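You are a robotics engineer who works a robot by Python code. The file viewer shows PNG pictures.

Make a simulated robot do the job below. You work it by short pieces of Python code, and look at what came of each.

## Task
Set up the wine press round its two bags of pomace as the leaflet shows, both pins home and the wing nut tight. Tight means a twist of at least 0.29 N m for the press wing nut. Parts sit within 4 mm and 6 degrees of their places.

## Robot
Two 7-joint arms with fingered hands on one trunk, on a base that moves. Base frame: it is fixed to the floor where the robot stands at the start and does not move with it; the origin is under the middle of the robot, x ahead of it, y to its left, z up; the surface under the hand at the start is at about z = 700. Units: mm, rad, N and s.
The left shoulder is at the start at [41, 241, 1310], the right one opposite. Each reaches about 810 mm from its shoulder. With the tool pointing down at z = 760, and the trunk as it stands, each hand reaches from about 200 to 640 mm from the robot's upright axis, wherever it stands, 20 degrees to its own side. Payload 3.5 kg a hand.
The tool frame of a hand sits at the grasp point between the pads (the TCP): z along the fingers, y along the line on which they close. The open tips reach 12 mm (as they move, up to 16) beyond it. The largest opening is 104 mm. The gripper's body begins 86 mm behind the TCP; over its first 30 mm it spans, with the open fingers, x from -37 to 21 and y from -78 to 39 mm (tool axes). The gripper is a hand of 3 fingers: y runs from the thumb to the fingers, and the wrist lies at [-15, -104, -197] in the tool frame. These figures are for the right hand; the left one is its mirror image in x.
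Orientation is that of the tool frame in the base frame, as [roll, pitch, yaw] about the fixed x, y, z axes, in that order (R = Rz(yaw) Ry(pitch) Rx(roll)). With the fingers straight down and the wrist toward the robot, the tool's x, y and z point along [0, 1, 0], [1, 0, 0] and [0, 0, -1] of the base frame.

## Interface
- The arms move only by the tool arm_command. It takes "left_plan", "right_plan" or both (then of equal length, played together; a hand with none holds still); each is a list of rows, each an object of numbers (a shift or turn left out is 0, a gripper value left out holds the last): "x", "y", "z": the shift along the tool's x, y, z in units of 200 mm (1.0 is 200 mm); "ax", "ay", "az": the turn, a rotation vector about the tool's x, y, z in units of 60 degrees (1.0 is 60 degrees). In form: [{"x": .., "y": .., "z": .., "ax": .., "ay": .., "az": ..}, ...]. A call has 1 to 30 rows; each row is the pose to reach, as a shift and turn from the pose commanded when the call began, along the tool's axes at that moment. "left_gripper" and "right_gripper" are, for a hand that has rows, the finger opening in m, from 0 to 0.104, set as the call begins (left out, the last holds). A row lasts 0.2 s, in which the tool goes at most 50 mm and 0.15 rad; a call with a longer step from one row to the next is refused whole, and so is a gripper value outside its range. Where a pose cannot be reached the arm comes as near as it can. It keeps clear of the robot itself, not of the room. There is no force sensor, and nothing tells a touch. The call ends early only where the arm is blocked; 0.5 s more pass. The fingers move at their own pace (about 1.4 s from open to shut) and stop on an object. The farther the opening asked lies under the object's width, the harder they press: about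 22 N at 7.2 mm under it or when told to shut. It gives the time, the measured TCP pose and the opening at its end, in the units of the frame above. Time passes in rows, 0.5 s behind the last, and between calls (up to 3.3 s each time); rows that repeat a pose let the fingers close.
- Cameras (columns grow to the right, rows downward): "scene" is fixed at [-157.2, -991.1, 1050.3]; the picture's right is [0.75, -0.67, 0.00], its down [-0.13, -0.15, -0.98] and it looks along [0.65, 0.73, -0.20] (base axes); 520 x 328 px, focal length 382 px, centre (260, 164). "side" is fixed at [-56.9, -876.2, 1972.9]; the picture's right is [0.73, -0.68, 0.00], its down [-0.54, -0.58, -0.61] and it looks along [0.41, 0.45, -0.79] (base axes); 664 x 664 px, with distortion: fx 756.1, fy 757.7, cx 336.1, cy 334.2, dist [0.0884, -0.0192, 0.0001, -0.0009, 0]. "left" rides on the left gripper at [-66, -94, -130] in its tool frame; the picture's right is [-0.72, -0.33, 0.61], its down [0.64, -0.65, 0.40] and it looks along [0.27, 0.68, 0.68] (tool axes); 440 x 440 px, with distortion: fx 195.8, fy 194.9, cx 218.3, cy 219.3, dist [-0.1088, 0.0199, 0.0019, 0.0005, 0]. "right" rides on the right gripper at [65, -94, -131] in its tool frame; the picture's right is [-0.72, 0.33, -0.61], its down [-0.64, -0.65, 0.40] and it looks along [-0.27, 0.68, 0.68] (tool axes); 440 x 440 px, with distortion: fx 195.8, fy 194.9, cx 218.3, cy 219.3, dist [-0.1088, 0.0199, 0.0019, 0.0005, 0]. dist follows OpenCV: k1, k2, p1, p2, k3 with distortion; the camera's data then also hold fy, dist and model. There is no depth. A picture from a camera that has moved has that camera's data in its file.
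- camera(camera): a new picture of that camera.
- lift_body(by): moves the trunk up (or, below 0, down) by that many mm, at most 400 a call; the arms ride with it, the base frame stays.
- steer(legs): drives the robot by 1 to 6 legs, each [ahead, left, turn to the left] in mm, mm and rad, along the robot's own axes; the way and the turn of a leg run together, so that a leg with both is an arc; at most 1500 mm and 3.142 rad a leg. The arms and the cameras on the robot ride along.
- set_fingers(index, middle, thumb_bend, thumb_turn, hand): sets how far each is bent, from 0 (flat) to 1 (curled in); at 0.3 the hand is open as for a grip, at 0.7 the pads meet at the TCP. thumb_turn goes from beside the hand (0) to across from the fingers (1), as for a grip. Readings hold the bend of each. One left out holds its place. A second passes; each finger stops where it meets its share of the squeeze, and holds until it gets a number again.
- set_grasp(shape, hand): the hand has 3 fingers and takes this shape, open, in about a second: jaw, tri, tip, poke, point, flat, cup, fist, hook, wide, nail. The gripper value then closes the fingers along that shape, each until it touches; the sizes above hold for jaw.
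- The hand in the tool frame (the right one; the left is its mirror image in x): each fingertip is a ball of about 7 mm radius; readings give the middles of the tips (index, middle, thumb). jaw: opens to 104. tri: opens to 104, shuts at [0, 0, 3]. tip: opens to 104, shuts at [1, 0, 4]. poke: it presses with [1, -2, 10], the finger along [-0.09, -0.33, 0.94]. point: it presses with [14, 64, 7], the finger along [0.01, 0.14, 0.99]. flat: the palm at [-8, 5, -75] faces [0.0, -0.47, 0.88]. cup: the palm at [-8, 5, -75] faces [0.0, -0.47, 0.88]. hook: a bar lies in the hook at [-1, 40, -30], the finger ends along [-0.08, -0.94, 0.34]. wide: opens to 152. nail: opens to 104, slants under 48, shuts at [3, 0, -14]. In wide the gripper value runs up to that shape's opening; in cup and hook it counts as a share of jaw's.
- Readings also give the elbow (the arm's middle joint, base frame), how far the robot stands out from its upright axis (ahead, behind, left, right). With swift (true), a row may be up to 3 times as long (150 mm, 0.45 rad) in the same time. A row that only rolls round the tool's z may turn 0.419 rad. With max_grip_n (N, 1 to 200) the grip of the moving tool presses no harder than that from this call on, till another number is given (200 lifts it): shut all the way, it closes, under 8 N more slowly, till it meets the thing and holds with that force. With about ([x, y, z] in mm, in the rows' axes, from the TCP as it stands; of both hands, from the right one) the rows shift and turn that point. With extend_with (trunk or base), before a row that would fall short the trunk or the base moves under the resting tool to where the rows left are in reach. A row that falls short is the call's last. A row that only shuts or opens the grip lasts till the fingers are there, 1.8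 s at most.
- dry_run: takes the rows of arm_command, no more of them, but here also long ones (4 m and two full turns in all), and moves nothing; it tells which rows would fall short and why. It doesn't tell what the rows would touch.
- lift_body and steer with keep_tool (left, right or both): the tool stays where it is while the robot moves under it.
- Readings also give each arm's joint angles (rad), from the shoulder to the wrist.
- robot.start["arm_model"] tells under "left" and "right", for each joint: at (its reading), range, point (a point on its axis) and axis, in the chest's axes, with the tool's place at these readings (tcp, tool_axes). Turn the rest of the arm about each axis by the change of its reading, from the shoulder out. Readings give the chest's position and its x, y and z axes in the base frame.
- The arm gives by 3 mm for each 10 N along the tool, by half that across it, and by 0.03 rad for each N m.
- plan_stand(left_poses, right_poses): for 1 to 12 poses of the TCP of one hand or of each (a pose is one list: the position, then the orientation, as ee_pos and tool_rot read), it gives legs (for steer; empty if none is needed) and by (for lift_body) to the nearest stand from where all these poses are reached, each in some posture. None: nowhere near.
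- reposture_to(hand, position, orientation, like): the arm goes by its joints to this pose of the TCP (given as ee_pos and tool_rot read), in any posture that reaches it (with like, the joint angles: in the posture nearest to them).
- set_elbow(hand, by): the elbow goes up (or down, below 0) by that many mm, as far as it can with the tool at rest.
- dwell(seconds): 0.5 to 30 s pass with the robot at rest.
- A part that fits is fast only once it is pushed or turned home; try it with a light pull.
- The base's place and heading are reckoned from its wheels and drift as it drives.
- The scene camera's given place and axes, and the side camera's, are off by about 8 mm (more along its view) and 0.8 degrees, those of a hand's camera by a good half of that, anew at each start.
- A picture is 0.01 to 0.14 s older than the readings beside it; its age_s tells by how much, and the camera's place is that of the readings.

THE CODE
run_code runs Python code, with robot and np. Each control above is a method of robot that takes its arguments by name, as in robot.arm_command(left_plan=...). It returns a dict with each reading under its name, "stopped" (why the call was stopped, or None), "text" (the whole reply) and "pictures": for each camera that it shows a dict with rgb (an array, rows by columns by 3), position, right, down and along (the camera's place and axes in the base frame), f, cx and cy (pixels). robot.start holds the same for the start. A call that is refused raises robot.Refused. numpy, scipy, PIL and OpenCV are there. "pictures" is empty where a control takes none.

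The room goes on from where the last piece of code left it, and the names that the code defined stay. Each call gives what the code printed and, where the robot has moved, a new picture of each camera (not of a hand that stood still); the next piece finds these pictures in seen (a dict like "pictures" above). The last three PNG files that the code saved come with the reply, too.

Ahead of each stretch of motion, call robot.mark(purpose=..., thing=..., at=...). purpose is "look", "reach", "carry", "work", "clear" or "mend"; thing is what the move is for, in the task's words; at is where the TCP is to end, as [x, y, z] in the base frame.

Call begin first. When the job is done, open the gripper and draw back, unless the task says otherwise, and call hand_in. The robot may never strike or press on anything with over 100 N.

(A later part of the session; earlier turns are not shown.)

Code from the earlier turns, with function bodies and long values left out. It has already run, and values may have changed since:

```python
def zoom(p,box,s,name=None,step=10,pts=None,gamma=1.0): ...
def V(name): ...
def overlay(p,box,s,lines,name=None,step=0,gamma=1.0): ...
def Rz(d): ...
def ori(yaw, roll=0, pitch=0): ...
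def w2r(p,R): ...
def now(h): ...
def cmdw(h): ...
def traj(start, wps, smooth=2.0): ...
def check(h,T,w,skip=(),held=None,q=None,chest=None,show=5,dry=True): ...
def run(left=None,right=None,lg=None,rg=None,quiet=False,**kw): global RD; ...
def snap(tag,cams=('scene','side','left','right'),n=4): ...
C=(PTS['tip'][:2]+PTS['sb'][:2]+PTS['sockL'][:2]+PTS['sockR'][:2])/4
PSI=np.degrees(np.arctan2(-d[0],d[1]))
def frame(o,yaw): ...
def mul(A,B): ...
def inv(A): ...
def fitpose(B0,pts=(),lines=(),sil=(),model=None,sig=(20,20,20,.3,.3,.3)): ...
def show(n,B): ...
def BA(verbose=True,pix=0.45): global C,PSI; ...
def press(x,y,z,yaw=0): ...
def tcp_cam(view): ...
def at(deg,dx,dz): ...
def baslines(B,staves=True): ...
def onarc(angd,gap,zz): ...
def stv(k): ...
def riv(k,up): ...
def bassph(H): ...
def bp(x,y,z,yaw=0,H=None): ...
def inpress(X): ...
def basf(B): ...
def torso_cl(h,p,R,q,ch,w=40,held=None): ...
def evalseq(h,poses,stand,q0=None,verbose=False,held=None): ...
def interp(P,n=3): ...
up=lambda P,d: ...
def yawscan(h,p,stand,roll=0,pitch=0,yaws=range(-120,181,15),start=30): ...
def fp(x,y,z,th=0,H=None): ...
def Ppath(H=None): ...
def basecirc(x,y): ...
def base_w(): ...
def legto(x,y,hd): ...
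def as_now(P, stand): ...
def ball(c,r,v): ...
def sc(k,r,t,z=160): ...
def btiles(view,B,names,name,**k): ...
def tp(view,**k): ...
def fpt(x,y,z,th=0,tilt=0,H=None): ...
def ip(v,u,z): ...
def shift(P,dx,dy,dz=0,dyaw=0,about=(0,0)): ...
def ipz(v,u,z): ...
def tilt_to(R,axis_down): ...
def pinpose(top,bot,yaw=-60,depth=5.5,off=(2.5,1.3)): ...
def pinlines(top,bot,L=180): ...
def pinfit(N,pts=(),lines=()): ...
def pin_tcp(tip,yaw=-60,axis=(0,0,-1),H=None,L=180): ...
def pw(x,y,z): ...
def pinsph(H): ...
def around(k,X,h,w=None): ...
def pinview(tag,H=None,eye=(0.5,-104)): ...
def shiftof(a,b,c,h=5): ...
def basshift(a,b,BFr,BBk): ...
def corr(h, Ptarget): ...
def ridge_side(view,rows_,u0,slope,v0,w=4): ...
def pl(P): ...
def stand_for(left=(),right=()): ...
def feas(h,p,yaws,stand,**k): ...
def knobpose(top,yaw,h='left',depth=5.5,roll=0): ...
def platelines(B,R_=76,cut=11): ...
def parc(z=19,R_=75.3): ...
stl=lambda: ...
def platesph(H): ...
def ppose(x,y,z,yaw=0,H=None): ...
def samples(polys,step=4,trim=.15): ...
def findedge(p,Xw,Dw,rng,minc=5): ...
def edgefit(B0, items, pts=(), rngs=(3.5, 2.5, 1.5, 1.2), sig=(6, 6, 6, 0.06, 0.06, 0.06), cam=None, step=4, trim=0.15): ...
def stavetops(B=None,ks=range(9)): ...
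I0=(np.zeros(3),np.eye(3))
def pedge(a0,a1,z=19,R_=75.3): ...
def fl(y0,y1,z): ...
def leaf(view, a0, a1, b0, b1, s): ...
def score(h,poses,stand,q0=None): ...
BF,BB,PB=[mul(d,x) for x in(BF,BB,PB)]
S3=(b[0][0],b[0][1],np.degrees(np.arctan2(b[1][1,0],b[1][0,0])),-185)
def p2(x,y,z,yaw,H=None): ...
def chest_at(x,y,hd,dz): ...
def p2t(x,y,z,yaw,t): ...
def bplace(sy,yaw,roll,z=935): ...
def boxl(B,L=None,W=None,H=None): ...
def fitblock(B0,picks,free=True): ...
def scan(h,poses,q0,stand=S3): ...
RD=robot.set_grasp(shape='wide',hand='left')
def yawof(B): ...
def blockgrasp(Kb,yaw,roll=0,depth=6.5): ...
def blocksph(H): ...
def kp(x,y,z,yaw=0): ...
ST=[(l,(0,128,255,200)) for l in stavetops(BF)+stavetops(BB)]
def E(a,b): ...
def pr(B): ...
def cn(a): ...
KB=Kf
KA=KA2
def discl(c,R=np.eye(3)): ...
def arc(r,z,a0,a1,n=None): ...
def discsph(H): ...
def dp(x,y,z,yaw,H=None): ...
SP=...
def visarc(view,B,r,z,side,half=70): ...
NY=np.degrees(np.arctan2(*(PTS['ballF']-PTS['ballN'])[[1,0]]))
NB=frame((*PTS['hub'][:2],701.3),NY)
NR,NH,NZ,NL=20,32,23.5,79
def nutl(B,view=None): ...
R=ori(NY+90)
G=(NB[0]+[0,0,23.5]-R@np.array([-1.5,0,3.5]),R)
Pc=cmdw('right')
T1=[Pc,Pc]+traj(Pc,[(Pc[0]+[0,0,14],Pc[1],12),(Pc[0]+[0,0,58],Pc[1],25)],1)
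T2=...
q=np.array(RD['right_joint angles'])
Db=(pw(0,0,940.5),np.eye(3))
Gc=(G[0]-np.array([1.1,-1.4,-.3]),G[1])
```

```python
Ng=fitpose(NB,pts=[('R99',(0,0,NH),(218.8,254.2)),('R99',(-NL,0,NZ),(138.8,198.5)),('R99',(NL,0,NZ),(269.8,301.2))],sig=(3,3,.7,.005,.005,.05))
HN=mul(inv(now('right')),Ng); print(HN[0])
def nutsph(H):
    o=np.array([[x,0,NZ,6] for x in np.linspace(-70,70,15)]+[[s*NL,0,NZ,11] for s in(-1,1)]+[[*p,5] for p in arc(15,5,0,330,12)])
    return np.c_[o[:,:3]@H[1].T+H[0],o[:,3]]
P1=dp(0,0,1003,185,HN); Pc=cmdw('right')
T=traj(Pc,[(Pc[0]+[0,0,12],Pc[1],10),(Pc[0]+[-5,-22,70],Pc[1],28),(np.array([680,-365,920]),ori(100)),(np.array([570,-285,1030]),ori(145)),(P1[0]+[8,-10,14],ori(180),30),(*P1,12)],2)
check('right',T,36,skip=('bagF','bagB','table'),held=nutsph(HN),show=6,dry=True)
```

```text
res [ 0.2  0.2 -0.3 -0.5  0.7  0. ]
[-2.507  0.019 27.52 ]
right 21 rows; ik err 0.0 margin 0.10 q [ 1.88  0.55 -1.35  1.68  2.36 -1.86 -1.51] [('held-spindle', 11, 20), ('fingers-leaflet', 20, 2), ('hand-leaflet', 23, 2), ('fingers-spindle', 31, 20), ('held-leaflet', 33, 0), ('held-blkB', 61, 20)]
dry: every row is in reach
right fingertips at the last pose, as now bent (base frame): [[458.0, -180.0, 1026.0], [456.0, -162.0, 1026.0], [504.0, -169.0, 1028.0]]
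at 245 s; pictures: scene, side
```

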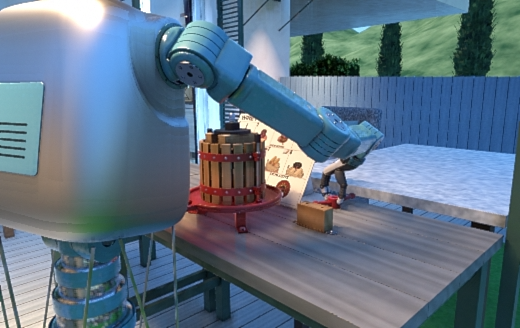

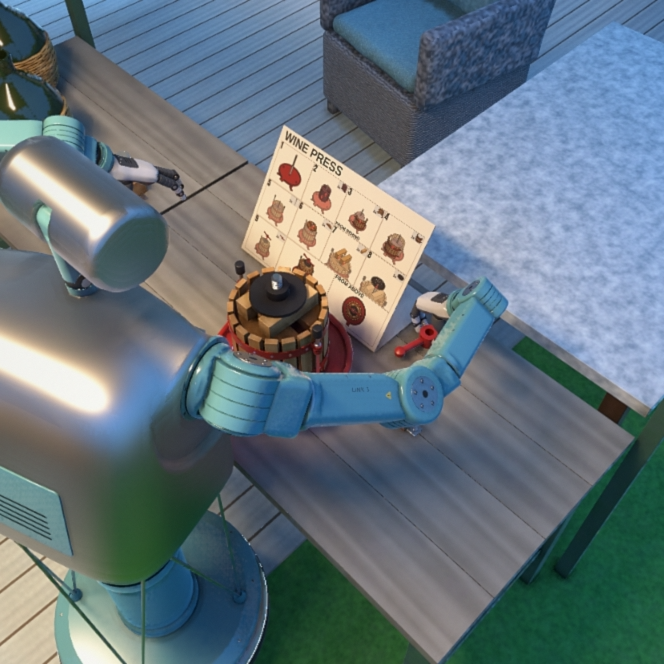

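```python
robot.mark(purpose='carry',thing='wing nut',at=[float(v) for v in w2r(*P1)[0]])
run(right=traj(Pc,[(Pc[0]+[0,0,12],Pc[1],10),(Pc[0]+[-5,-22,62],Pc[1],28)],1))
snap('100',('scene','right'))
Nb=mul(now('right'),HN)
overlay(V('R100'),(110,140,330,360),4,nutl(Nb,'R100'),'a.png',step=10,gamma=.8)
print(RD['right_fingertips'])
```

```text
right at [ 751.6 -336.1  789.7] off cmd [ 1.7 -1.5 -0.9] rot deg [-0.36  0.17 -0.15] grip 30.4 q [ 0.99  0.79 -0.51  1.1   1.48 -1.37 -1.11] elbow [475.1, -512.6, 978.2]
t 246.1 chest [134.0, -168.7, 1120.9] [63.8, -196.7, 0.365]
[[5.7, 22.1, 4.1], [-10.9, 23.0, 3.5], [0.0, -22.8, 3.0]]
at 246 s; pictures: scene, right, side, a.png
```

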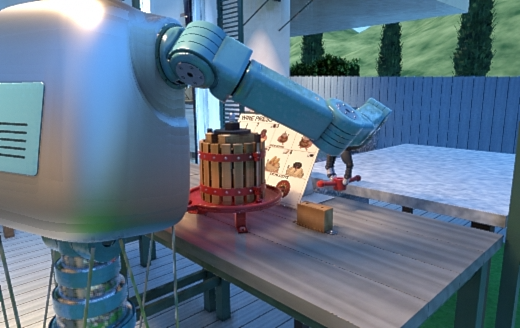

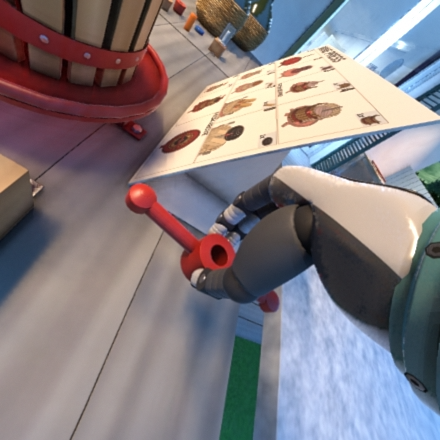

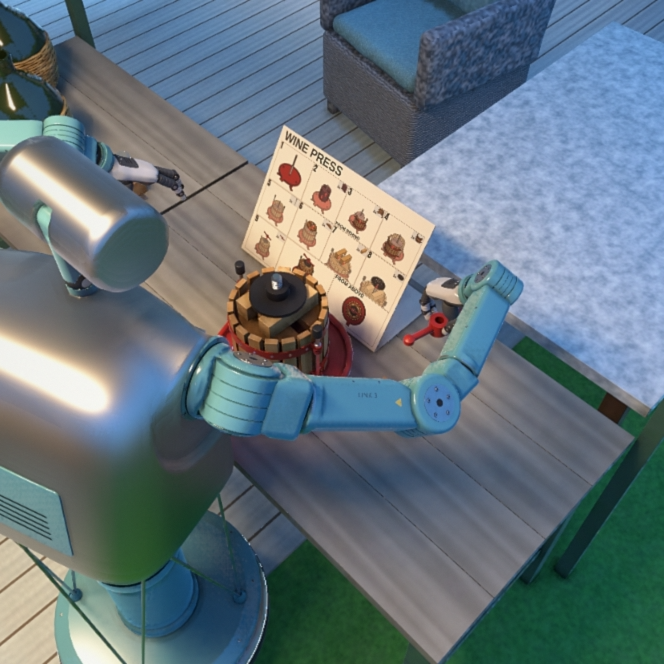

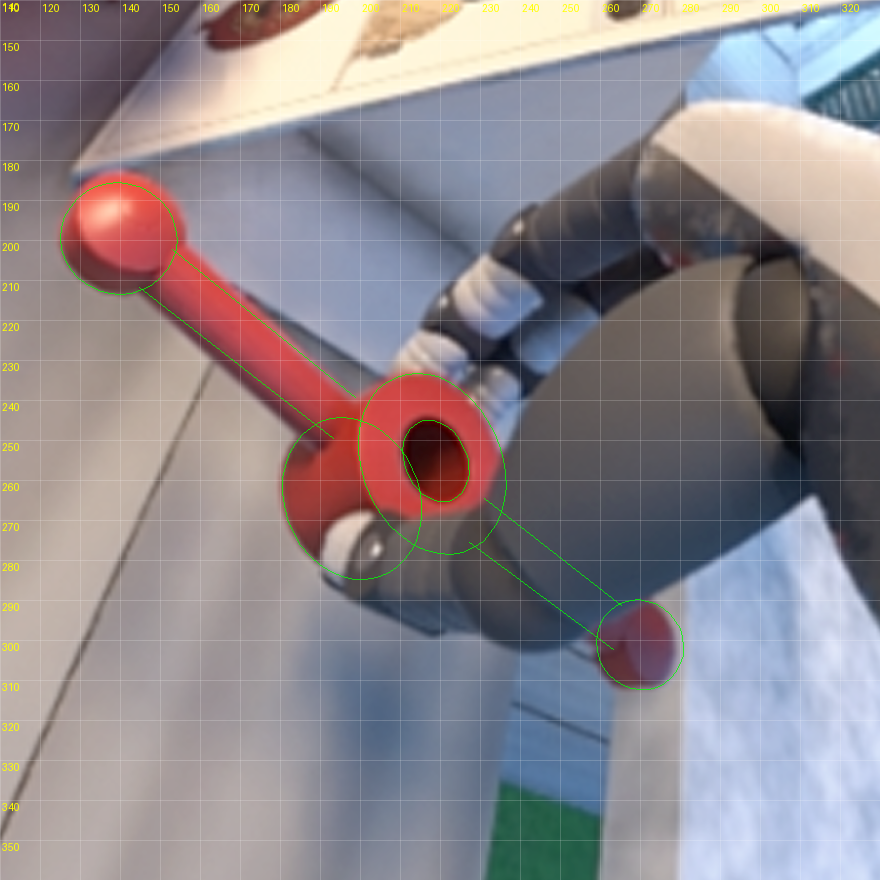

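```python
P1=dp(-2,0,1005,185,HN)
T=traj(cmdw('right'),[(np.array([680,-365,920]),ori(100)),(np.array([570,-285,1032]),ori(145)),(P1[0]+[8,-10,14],ori(180),30),(*P1,12)],2)
run(right=T)
print(RD['right_fingertips'])
snap('101',('scene','side','right','left'))
Nb=mul(now('right'),HN); pr(Nb)
overlay(V('R101'),(110,140,330,380),4,nutl(Nb,'R101')+SP+ST,'a.png',step=10,gamma=.8)
overlay(V('Sd101'),around('Sd101',Nb[0]+[0,0,10],50,56),9,nutl(Nb,'Sd101')+SP,'b.png',step=5,gamma=.7)
overlay(V('S101'),around('S101',Nb[0],22,36),14,nutl(Nb,'S101')+SP,'c.png',step=5,gamma=.7)
```

```text
right at [ 483.6 -173.4 1032.7] off cmd [ 2.6 -1.5  0.2] rot deg [-0.1   0.05 -0.34] grip 31.6 q [ 1.84  0.55 -1.28  1.68  2.34 -1.9  -1.47] elbow [537.4, -413.8, 1141.1]
t 250.2 chest [133.1, -166.9, 1119.1] [63.8, -196.7, 0.365]
[[6.6, 21.5, 3.8], [-10.5, 22.1, 3.4], [1.2, -23.9, 3.2]]
[   0.5   -1.6 1005.2] [ 0.1  0.1 94. ]
at 250 s; pictures: scene, right, side, a.png, b.png, c.png
```

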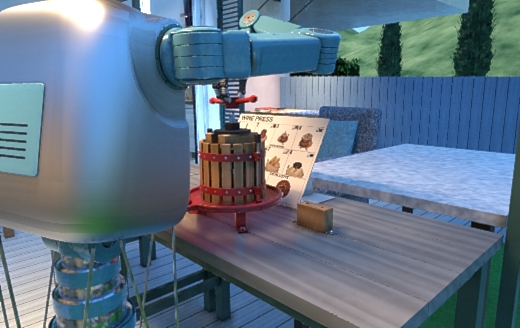

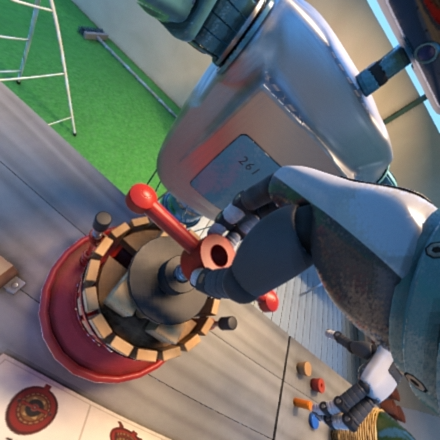

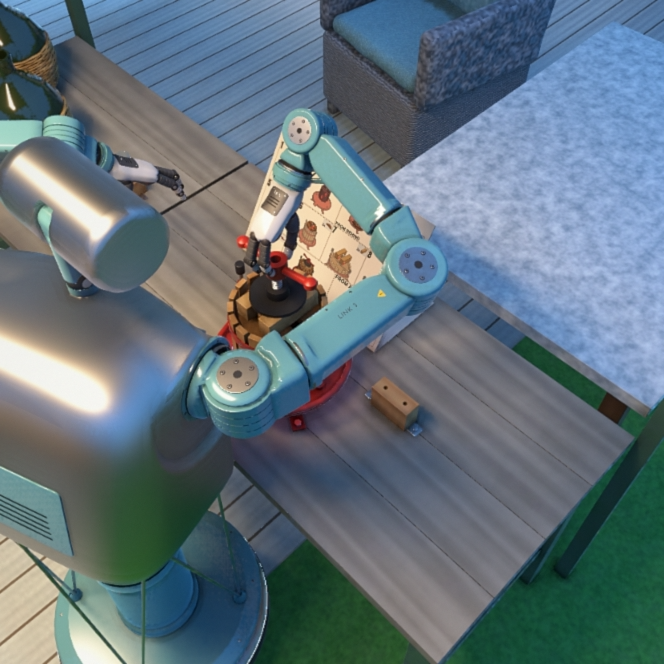

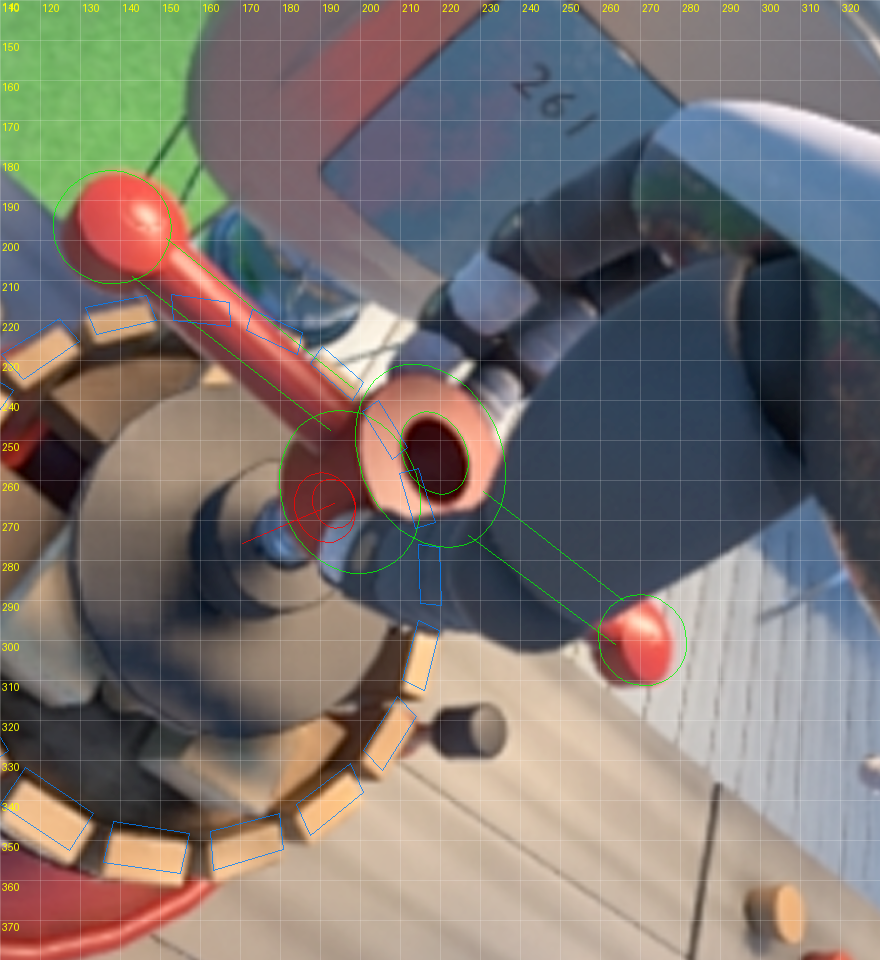

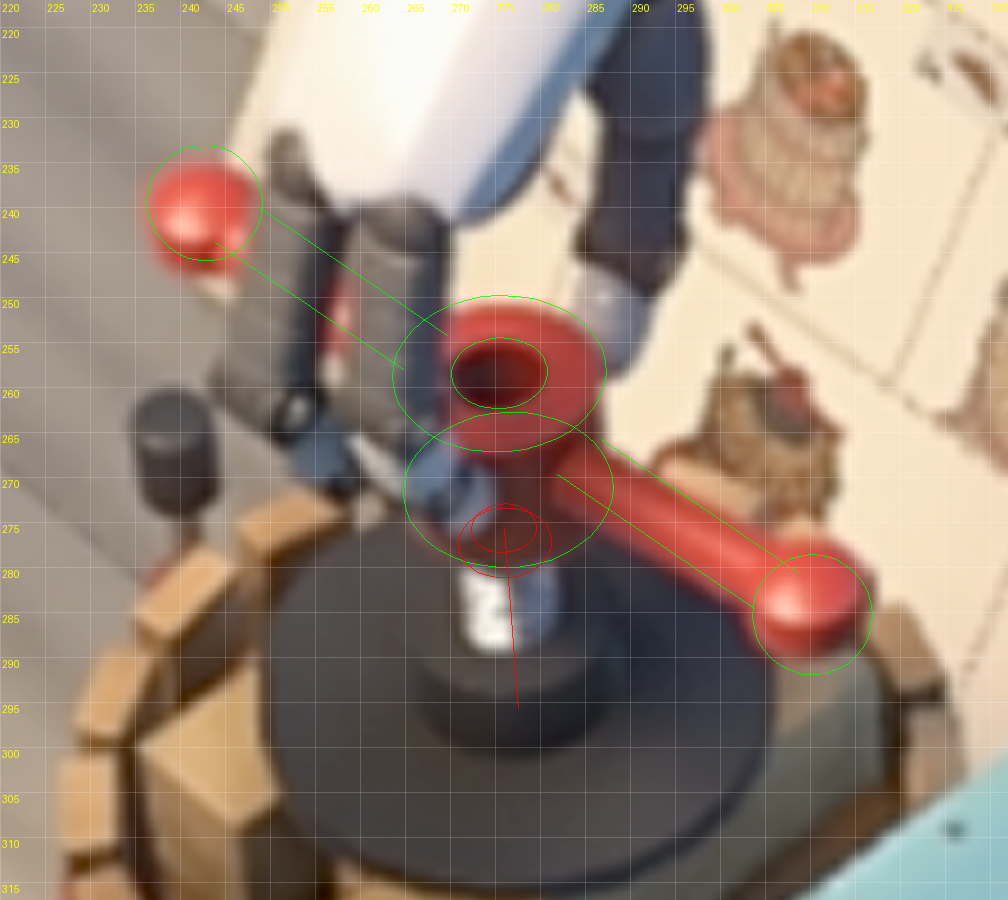

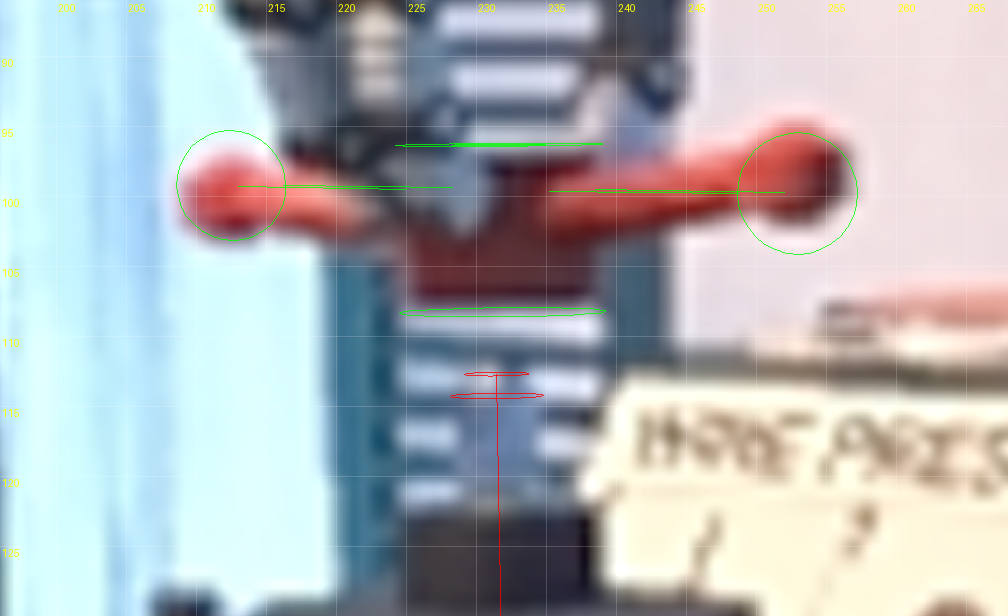

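```python
edgefit(I0,[('R101',stavetops(BB,range(9))+stavetops(BF,range(6,9)))],cam='R101',sig=(3,3,3,.01,.01,.01))
o=-.4
Nf=fitpose(Nb,pts=[('S101',(NL,0,NZ),(212.7,100.3+o)),('S101',(-NL,0,NZ),(252.7,98.3+o)),('S101',(0,0,2),(232,107.4+o)),('Sd101',(NL,0,NZ),(242,241.3)),('Sd101',(-NL,0,NZ),(310.3,283)),('Sd101',(0,0,NH),(275.3,258.7)),('R101',(-NL,0,NZ),(141,196.3)),('R101',(NL,0,NZ),(268.3,301)),('R101',(0,0,NH),(219.2,255.3))],sig=(5,5,5,.02,.05,.05))
pr(Nf); print('axis',(Rz(-PSI)@Nf[1][:,2]).round(3))
overlay(V('R101'),(110,140,330,380),4,nutl(Nf,'R101')+SP+ST,'a.png',step=10,gamma=.8)
zoom(V('S101'),(216,92,246,124),28,step=2,gamma=.7).save('c.png')
```

```text
edgefit n 91 med 0.17 x [-2.3 -3.1  1.3] [ 0.58 -0.08 -0.13]
res [-0.4  0.1  0.3 -0.1 -0.  -0.   0.6  0.2  0.1  1.  -0.  -0.1 -0.4  0.2 -0.1  0.1  1.1 -0.1]
[  -1.2   -4.2 1006.8] [ 0.7  2.7 94.3]
axis [0.009 0.048 0.999]
at 250 s; pictures: a.png, c.png
```

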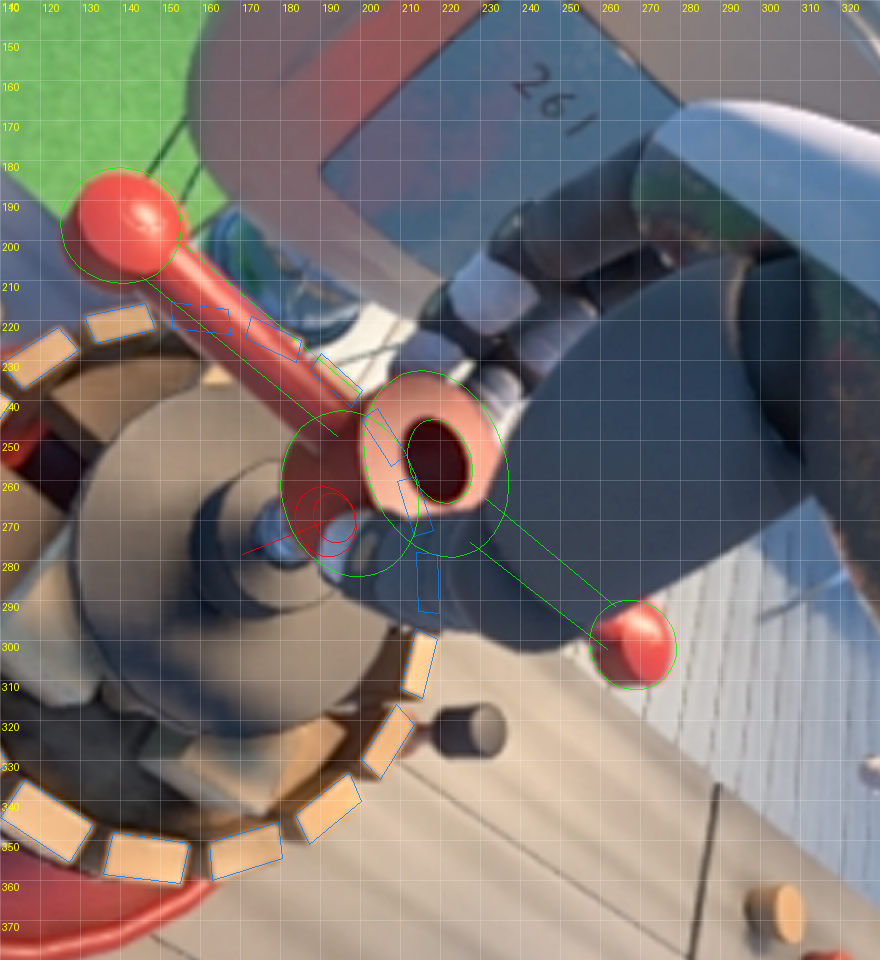

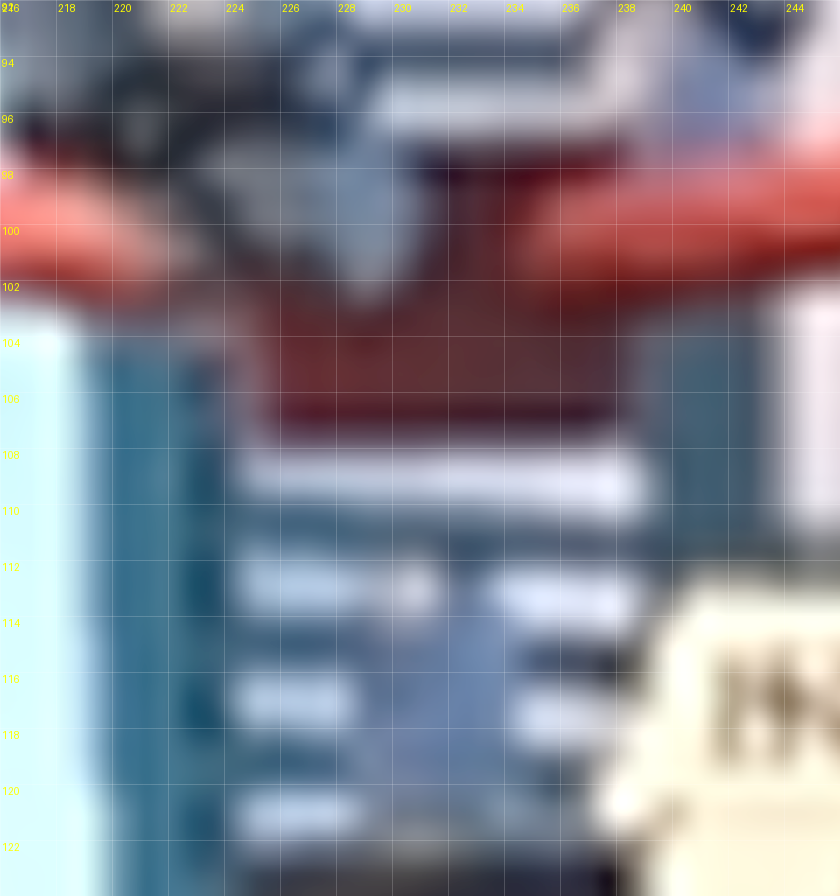

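```python
Nf=(pw(-.8,-3.7,1006.3),Nf[1])
HN=mul(inv(cmdw('right')),Nf)
P1=dp(0,0,995.5,185,HN)
T=traj(cmdw('right'),[(*P1,4,.03)],1)
run(right=T)
snap('102',('scene','side','right'))
Nb=mul(cmdw('right'),HN); pr(Nb)
DB=(pw(.5,0,940.5),np.eye(3))
DBl=[l@DB[1].T+DB[0] for l in [arc(51,0,0,360)]]
edgefit(I0,[('R102',stavetops(BB,range(9))+stavetops(BF,range(6,9)))],cam='R102',sig=(2,2,2,.006,.006,.006))
overlay(V('R102'),(110,140,330,380),4,nutl(Nb,'R102')+SP+ST+[(l,(255,255,0,160)) for l in discl(*DB)],'a.png',step=10,gamma=.8)
overlay(V('Sd102'),around('Sd102',Nb[0]+[0,0,10],50,56),9,nutl(Nb,'Sd102')+SP,'b.png',step=5,gamma=.7)
overlay(V('S102'),(205,92,260,128),18,nutl(Nb,'S102')+SP,'c.png',step=5,gamma=.7)
```

```text
right at [ 482.6 -171.5 1022. ] off cmd [ 1.1 -2.1  0.3] rot deg [-0.06  0.17 -0.13] grip 31.6 q [ 1.81  0.57 -1.27  1.72  2.31 -1.86 -1.51] elbow [537.6, -422.6, 1134.3]
t 251.3 chest [133.1, -166.9, 1119.1] [63.7, -196.7, 0.365]
[ -0.    0.  995.5] [ 0.   0.  94.3]
edgefit n 89 med 0.19 x [-0.9 -2.4  0.9] [ 0.38  0.03 -0.11]
at 251 s; pictures: scene, right, side, a.png, b.png, c.png
```

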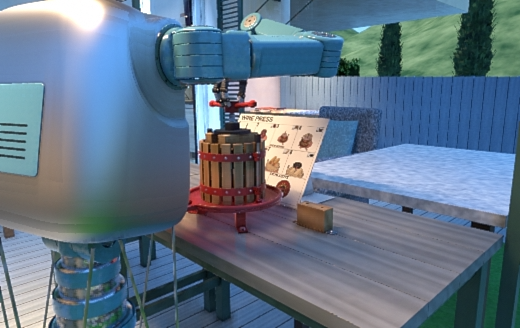

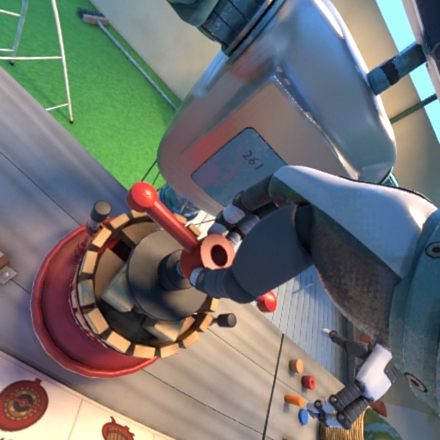

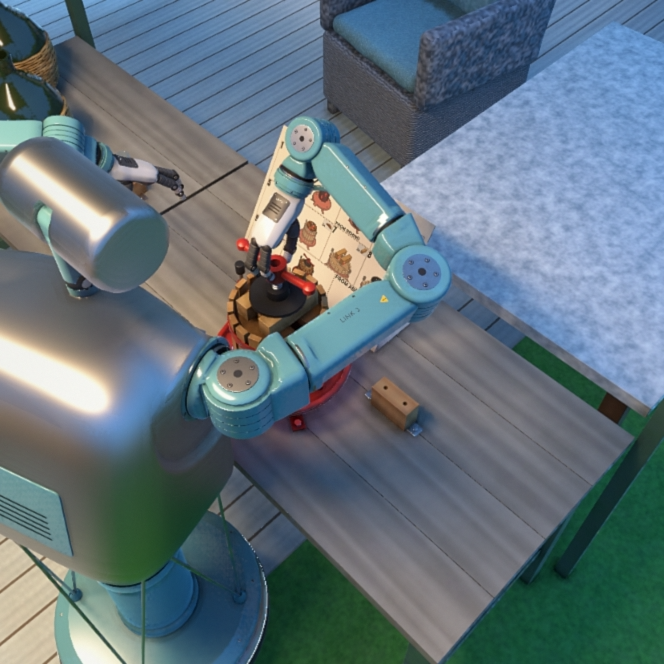

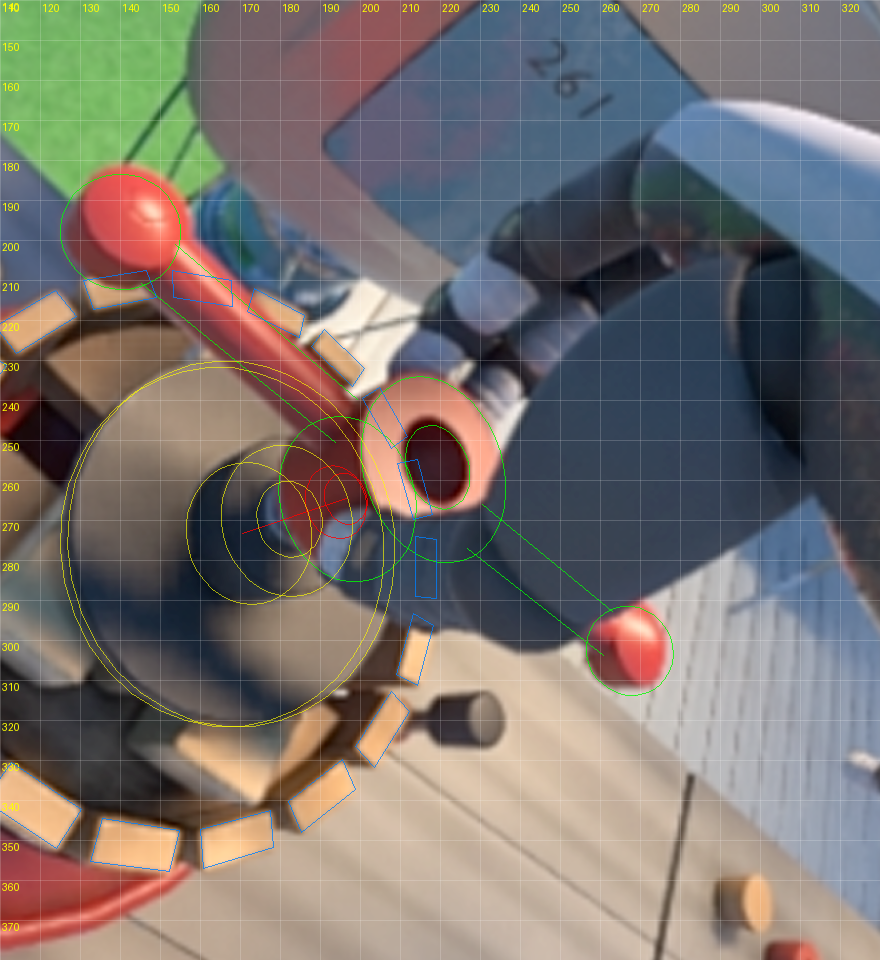

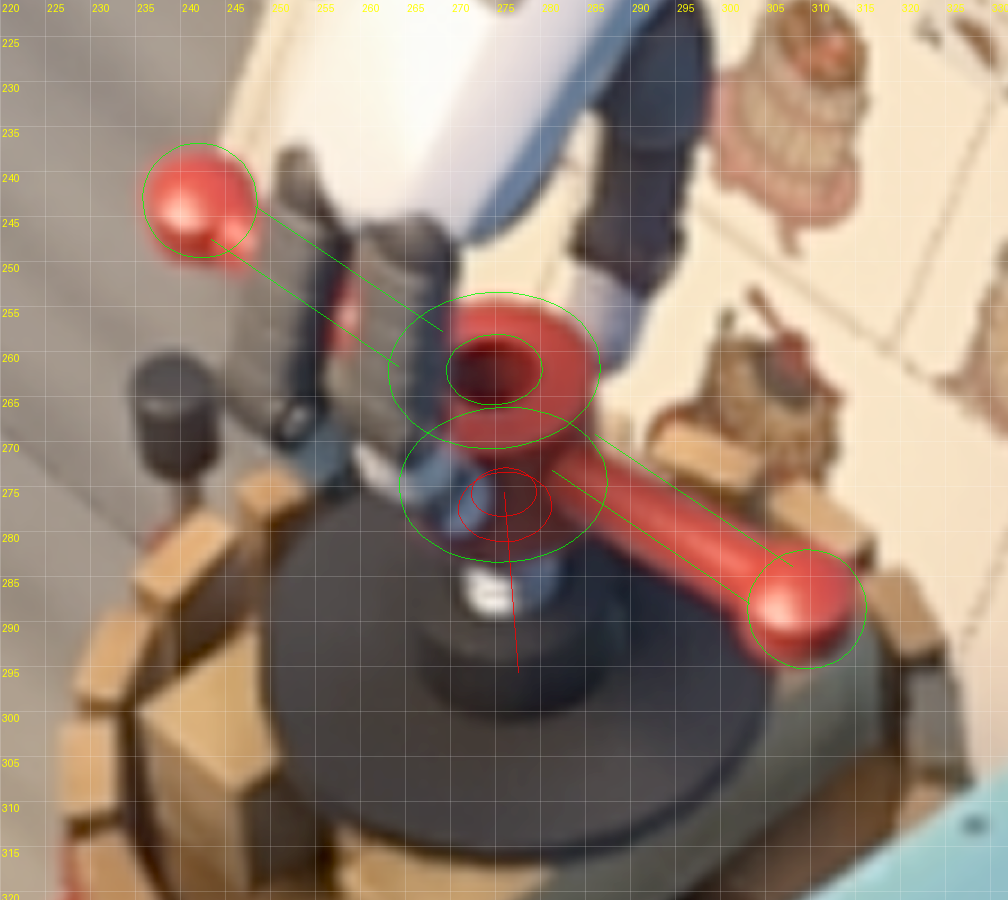

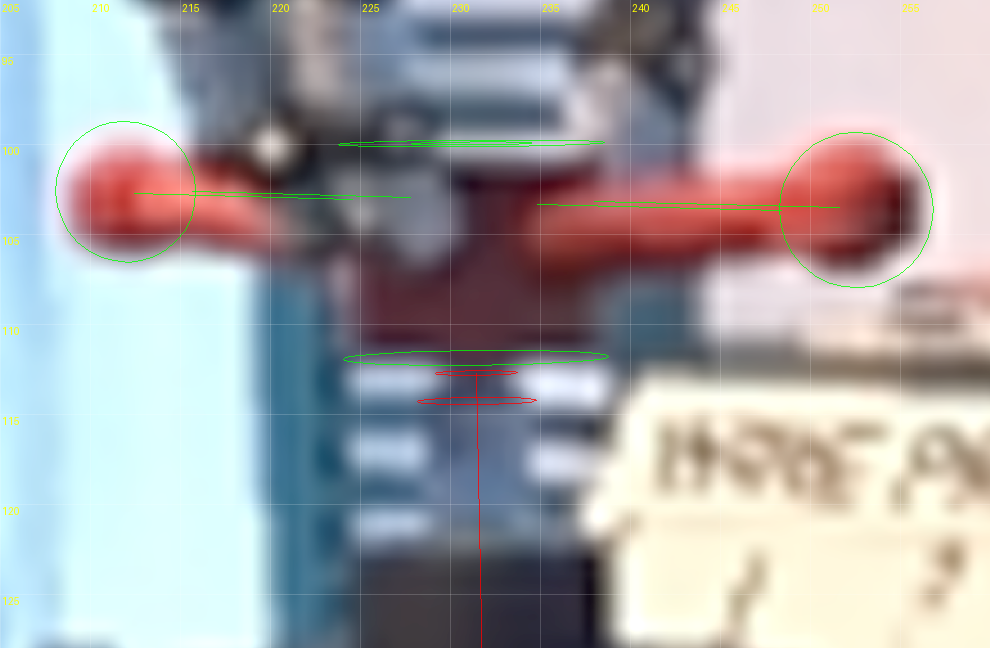

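```python
o=-.2
Nf=fitpose(Nb,pts=[('S102',(NL,0,NZ),(212.0,103+o)),('S102',(-NL,0,NZ),(252.3,103.1+o)),('S102',(0,0,1),(231.3,111.8+o)),('Sd102',(NL,0,NZ),(241.7,244.2)),('Sd102',(-NL,0,NZ),(308.7,288.5)),('Sd102',(0,0,NH-1),(274.6,262.3)),('R102',(-NL,0,NZ),(141.8,195.5)),('R102',(NL,0,NZ),(267,301.2)),('R102',(0,0,NH-1),(219,255))],sig=(3,3,3,.02,.05,.05))
pr(Nf); print('axis',(Rz(-PSI)@Nf[1][:,2]).round(3))
e=inpress(Nf[0])[:2]
if np.abs(e).max()<2.2:
    HN=mul(inv(cmdw('right')),Nf)
    T=traj(cmdw('right'),[(*dp(0,0,994.5,185,HN),3,.03),(*dp(0,0,985,185,HN),3)],1)
    run(right=T); print(RD['right_fingertips'])
    snap('103',('scene','side','right'))
    Nb=mul(cmdw('right'),HN)
    overlay(V('R103'),(110,140,330,380),4,nutl(Nb,'R103')+SP+ST,'a.png',step=10,gamma=.8)
    overlay(V('Sd103'),around('Sd103',Nb[0]+[0,0,10],50,56),9,nutl(Nb,'Sd103')+SP,'b.png',step=5,gamma=.7)
    overlay(V('S103'),(205,92,260,128),18,nutl(Nb,'S103')+SP,'c.png',step=5,gamma=.7)
```

```text
res [-0.2  0.   0.   0.2 -0.  -0.3  0.2 -0.2  0.6  0.3 -0.   0.5  0.  -0.  -0.1  0.   0.5  0.2]
[ -1.3  -0.9 996. ] [-0.1  0.7 94.3]
axis [-0.002  0.012  1.   ]
right at [ 484.  -171.3 1018.6] off cmd [ 1.1 -2.5  7.9] rot deg [0.09 0.16 0.04] grip 31.8 q [ 1.8   0.57 -1.26  1.72  2.3  -1.85 -1.52] elbow [539.4, -421.2, 1129.6]
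t 252.8 chest [133.1, -167.8, 1119.8] [63.8, -196.7, 0.365]
[[6.5, 21.7, 4.0], [-10.7, 23.6, 3.2], [1.6, -23.5, 2.2]]
at 253 s; pictures: scene, right, side, a.png, b.png, c.png
```

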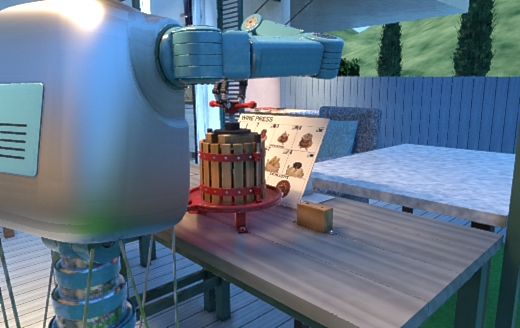

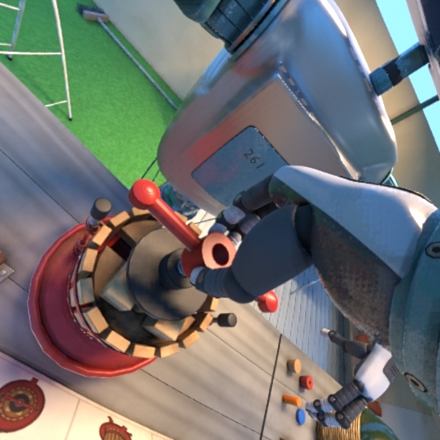

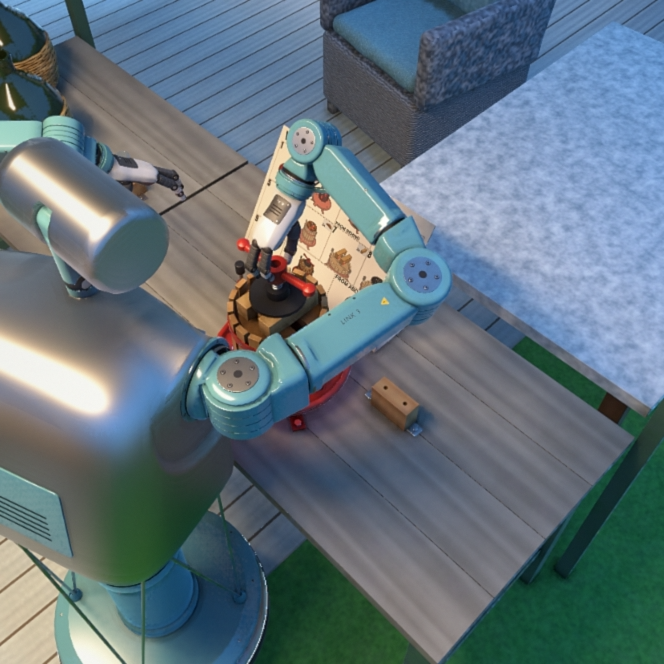

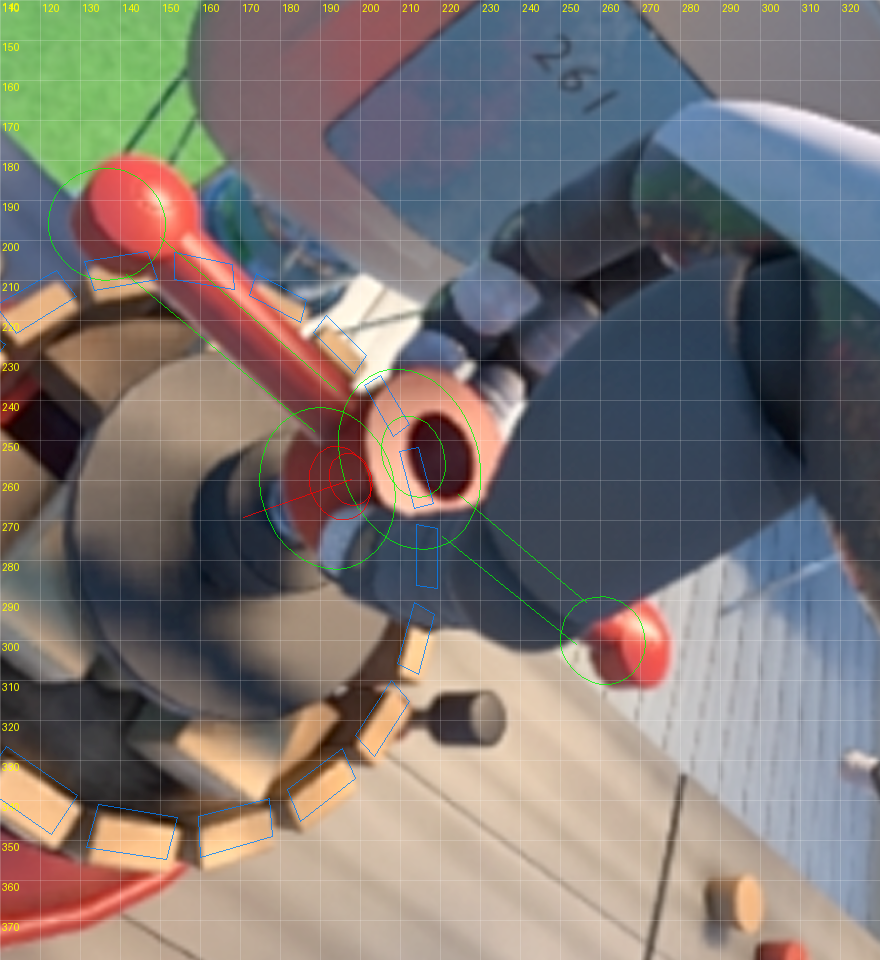

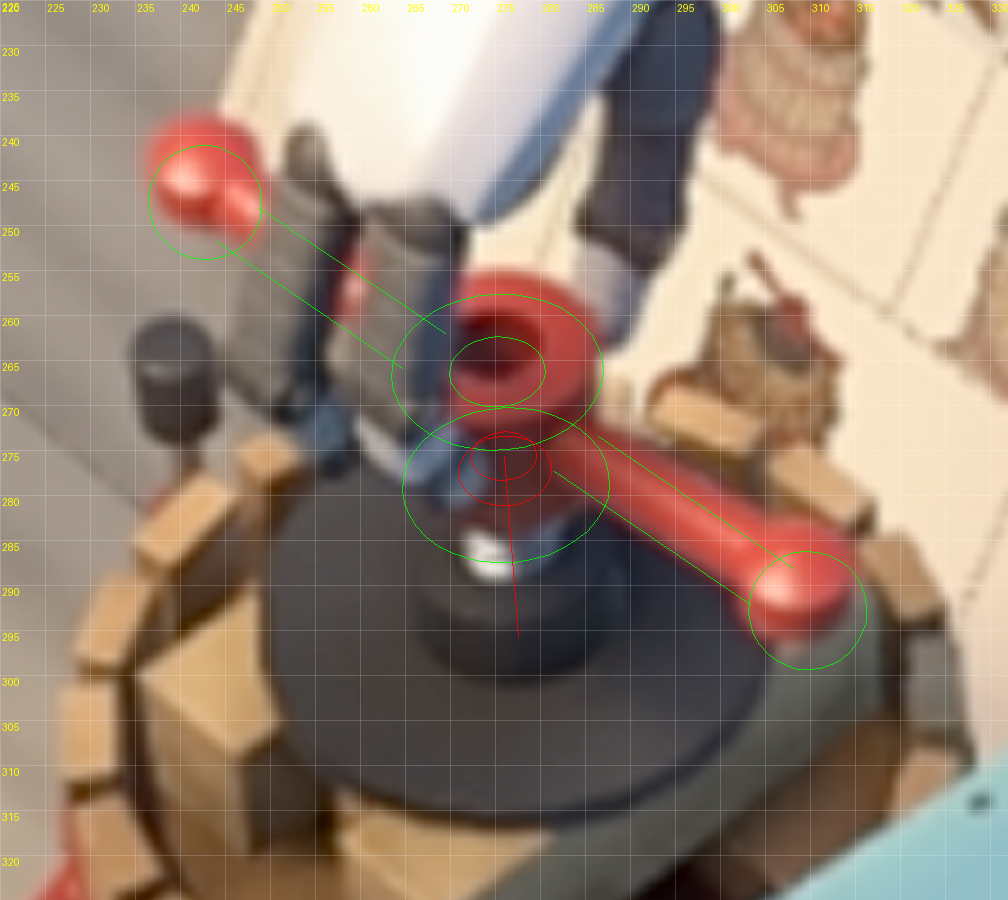

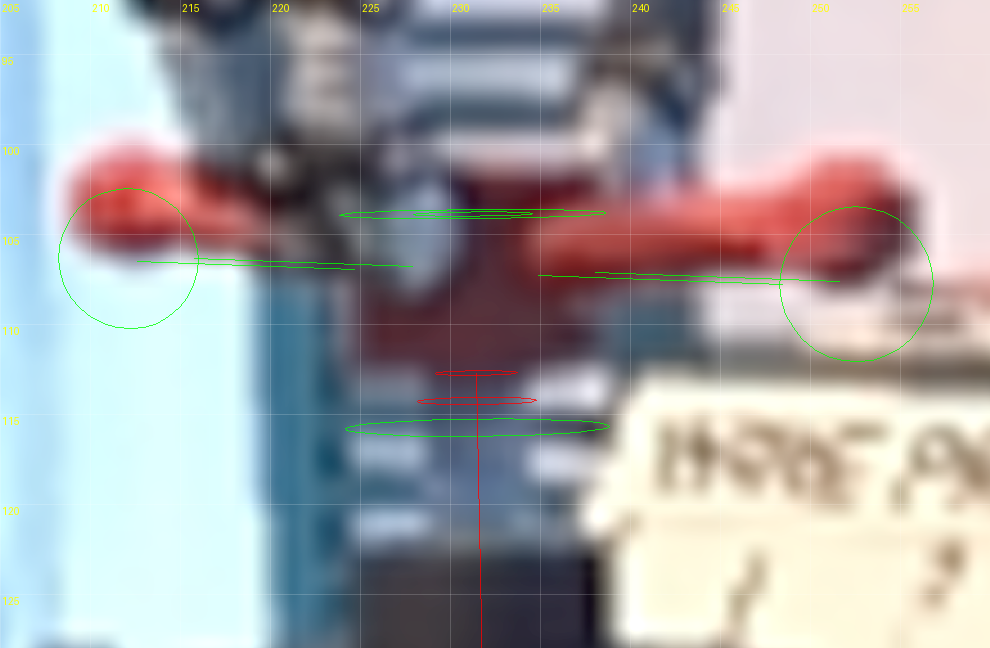

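```python
Pc=cmdw('right'); hub_t=np.array([-2.5,0,3.5])
off0=np.r_[C,0]-(Pc[0]+Pc[1]@hub_t); off0[2]=0; off1=np.array([1.8,-1.2,0]); print(off0)
def turnpose(P0,d,dz,o0,o1,f):
    R=Rz(-d)@P0[1]; h=P0[0]+P0[1]@hub_t+o0-(o0+(o1-o0)*f)+[0,0,dz]
    return h-R@hub_t,R
ds=np.r_[0,3,9,np.arange(16.5,112,7.5),113,115]
T=[turnpose(Pc,d,4.3-d/360*4.5,off0,off1,min(1,d/75)) for d in ds]
check('right',T,36,skip=('bagF','bagB','spindle'),show=3,dry=True)
```

```text
[ 0.24  -3.201  0.   ]
right 18 rows; ik err 0.0 margin 0.08 q [ 1.95  0.95 -1.33  2.43  1.49 -1.28  0.68] [('fingers-blkB', 61, 17), ('fingers-blkA', 63, 17), ('fingers-pinL', 88, 16)]
dry: every row is in reach
right fingertips at the last pose, as now bent (base frame): [[477.0, -144.0, 1008.0], [493.0, -149.0, 1010.0], [465.0, -188.0, 1011.0]]
at 253 s; pictures: scene, side
```

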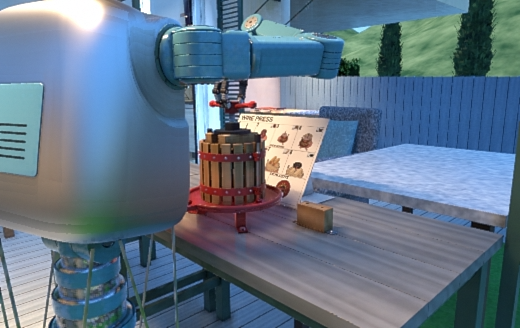

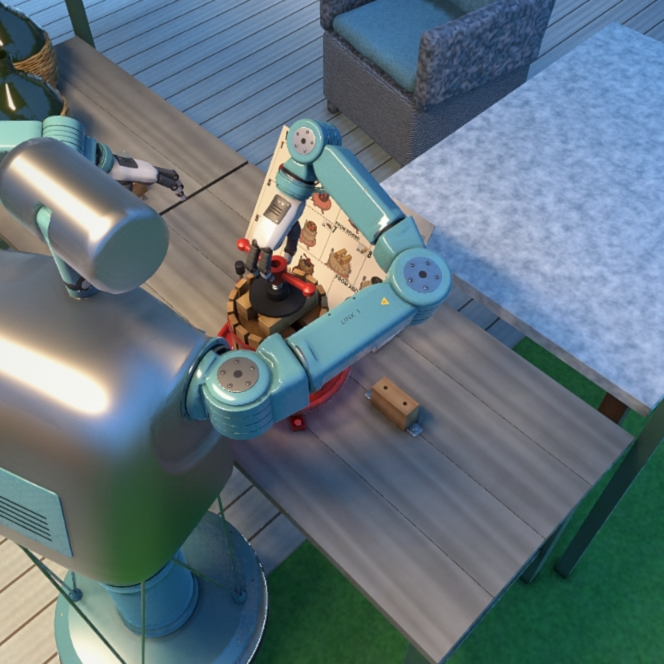

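```python
robot.mark(purpose='work',thing='wing nut',at=[float(v) for v in w2r(*T[-1])[0]])
run(right=T); print(RD['right_fingertips'])
snap('104',('scene','side','right'))
def nutpose(z,yaw): return frame((C[0],C[1],z),yaw)
Nb=nutpose(992.5,96-115)
overlay(V('R104'),(110,140,330,380),4,nutl(Nb,'R104')+SP+ST,'a.png',step=10,gamma=.8)
overlay(V('Sd104'),around('Sd104',Nb[0]+[0,0,10],50,56),9,nutl(Nb,'Sd104')+SP,'b.png',step=5,gamma=.7)
overlay(V('S104'),(200,92,265,128),15,nutl(Nb,'S104')+SP,'c.png',step=5,gamma=.7)
```

```text
right at [ 480.4 -166.7 1017. ] off cmd [1.8 0.5 3.4] rot deg [ 0.31  0.08 -0.07] grip 31.5 q [ 2.04  0.97 -1.42  2.42  1.52 -1.22  0.67] elbow [495.2, -537.0, 1172.7]
t 257.0 chest [133.6, -167.7, 1121.2] [63.8, -196.7, 0.365]
[[7.5, 21.8, 2.9], [-12.2, 22.2, 2.7], [1.6, -23.5, 2.2]]
at 257 s; pictures: scene, right, side, a.png, b.png, c.png
```

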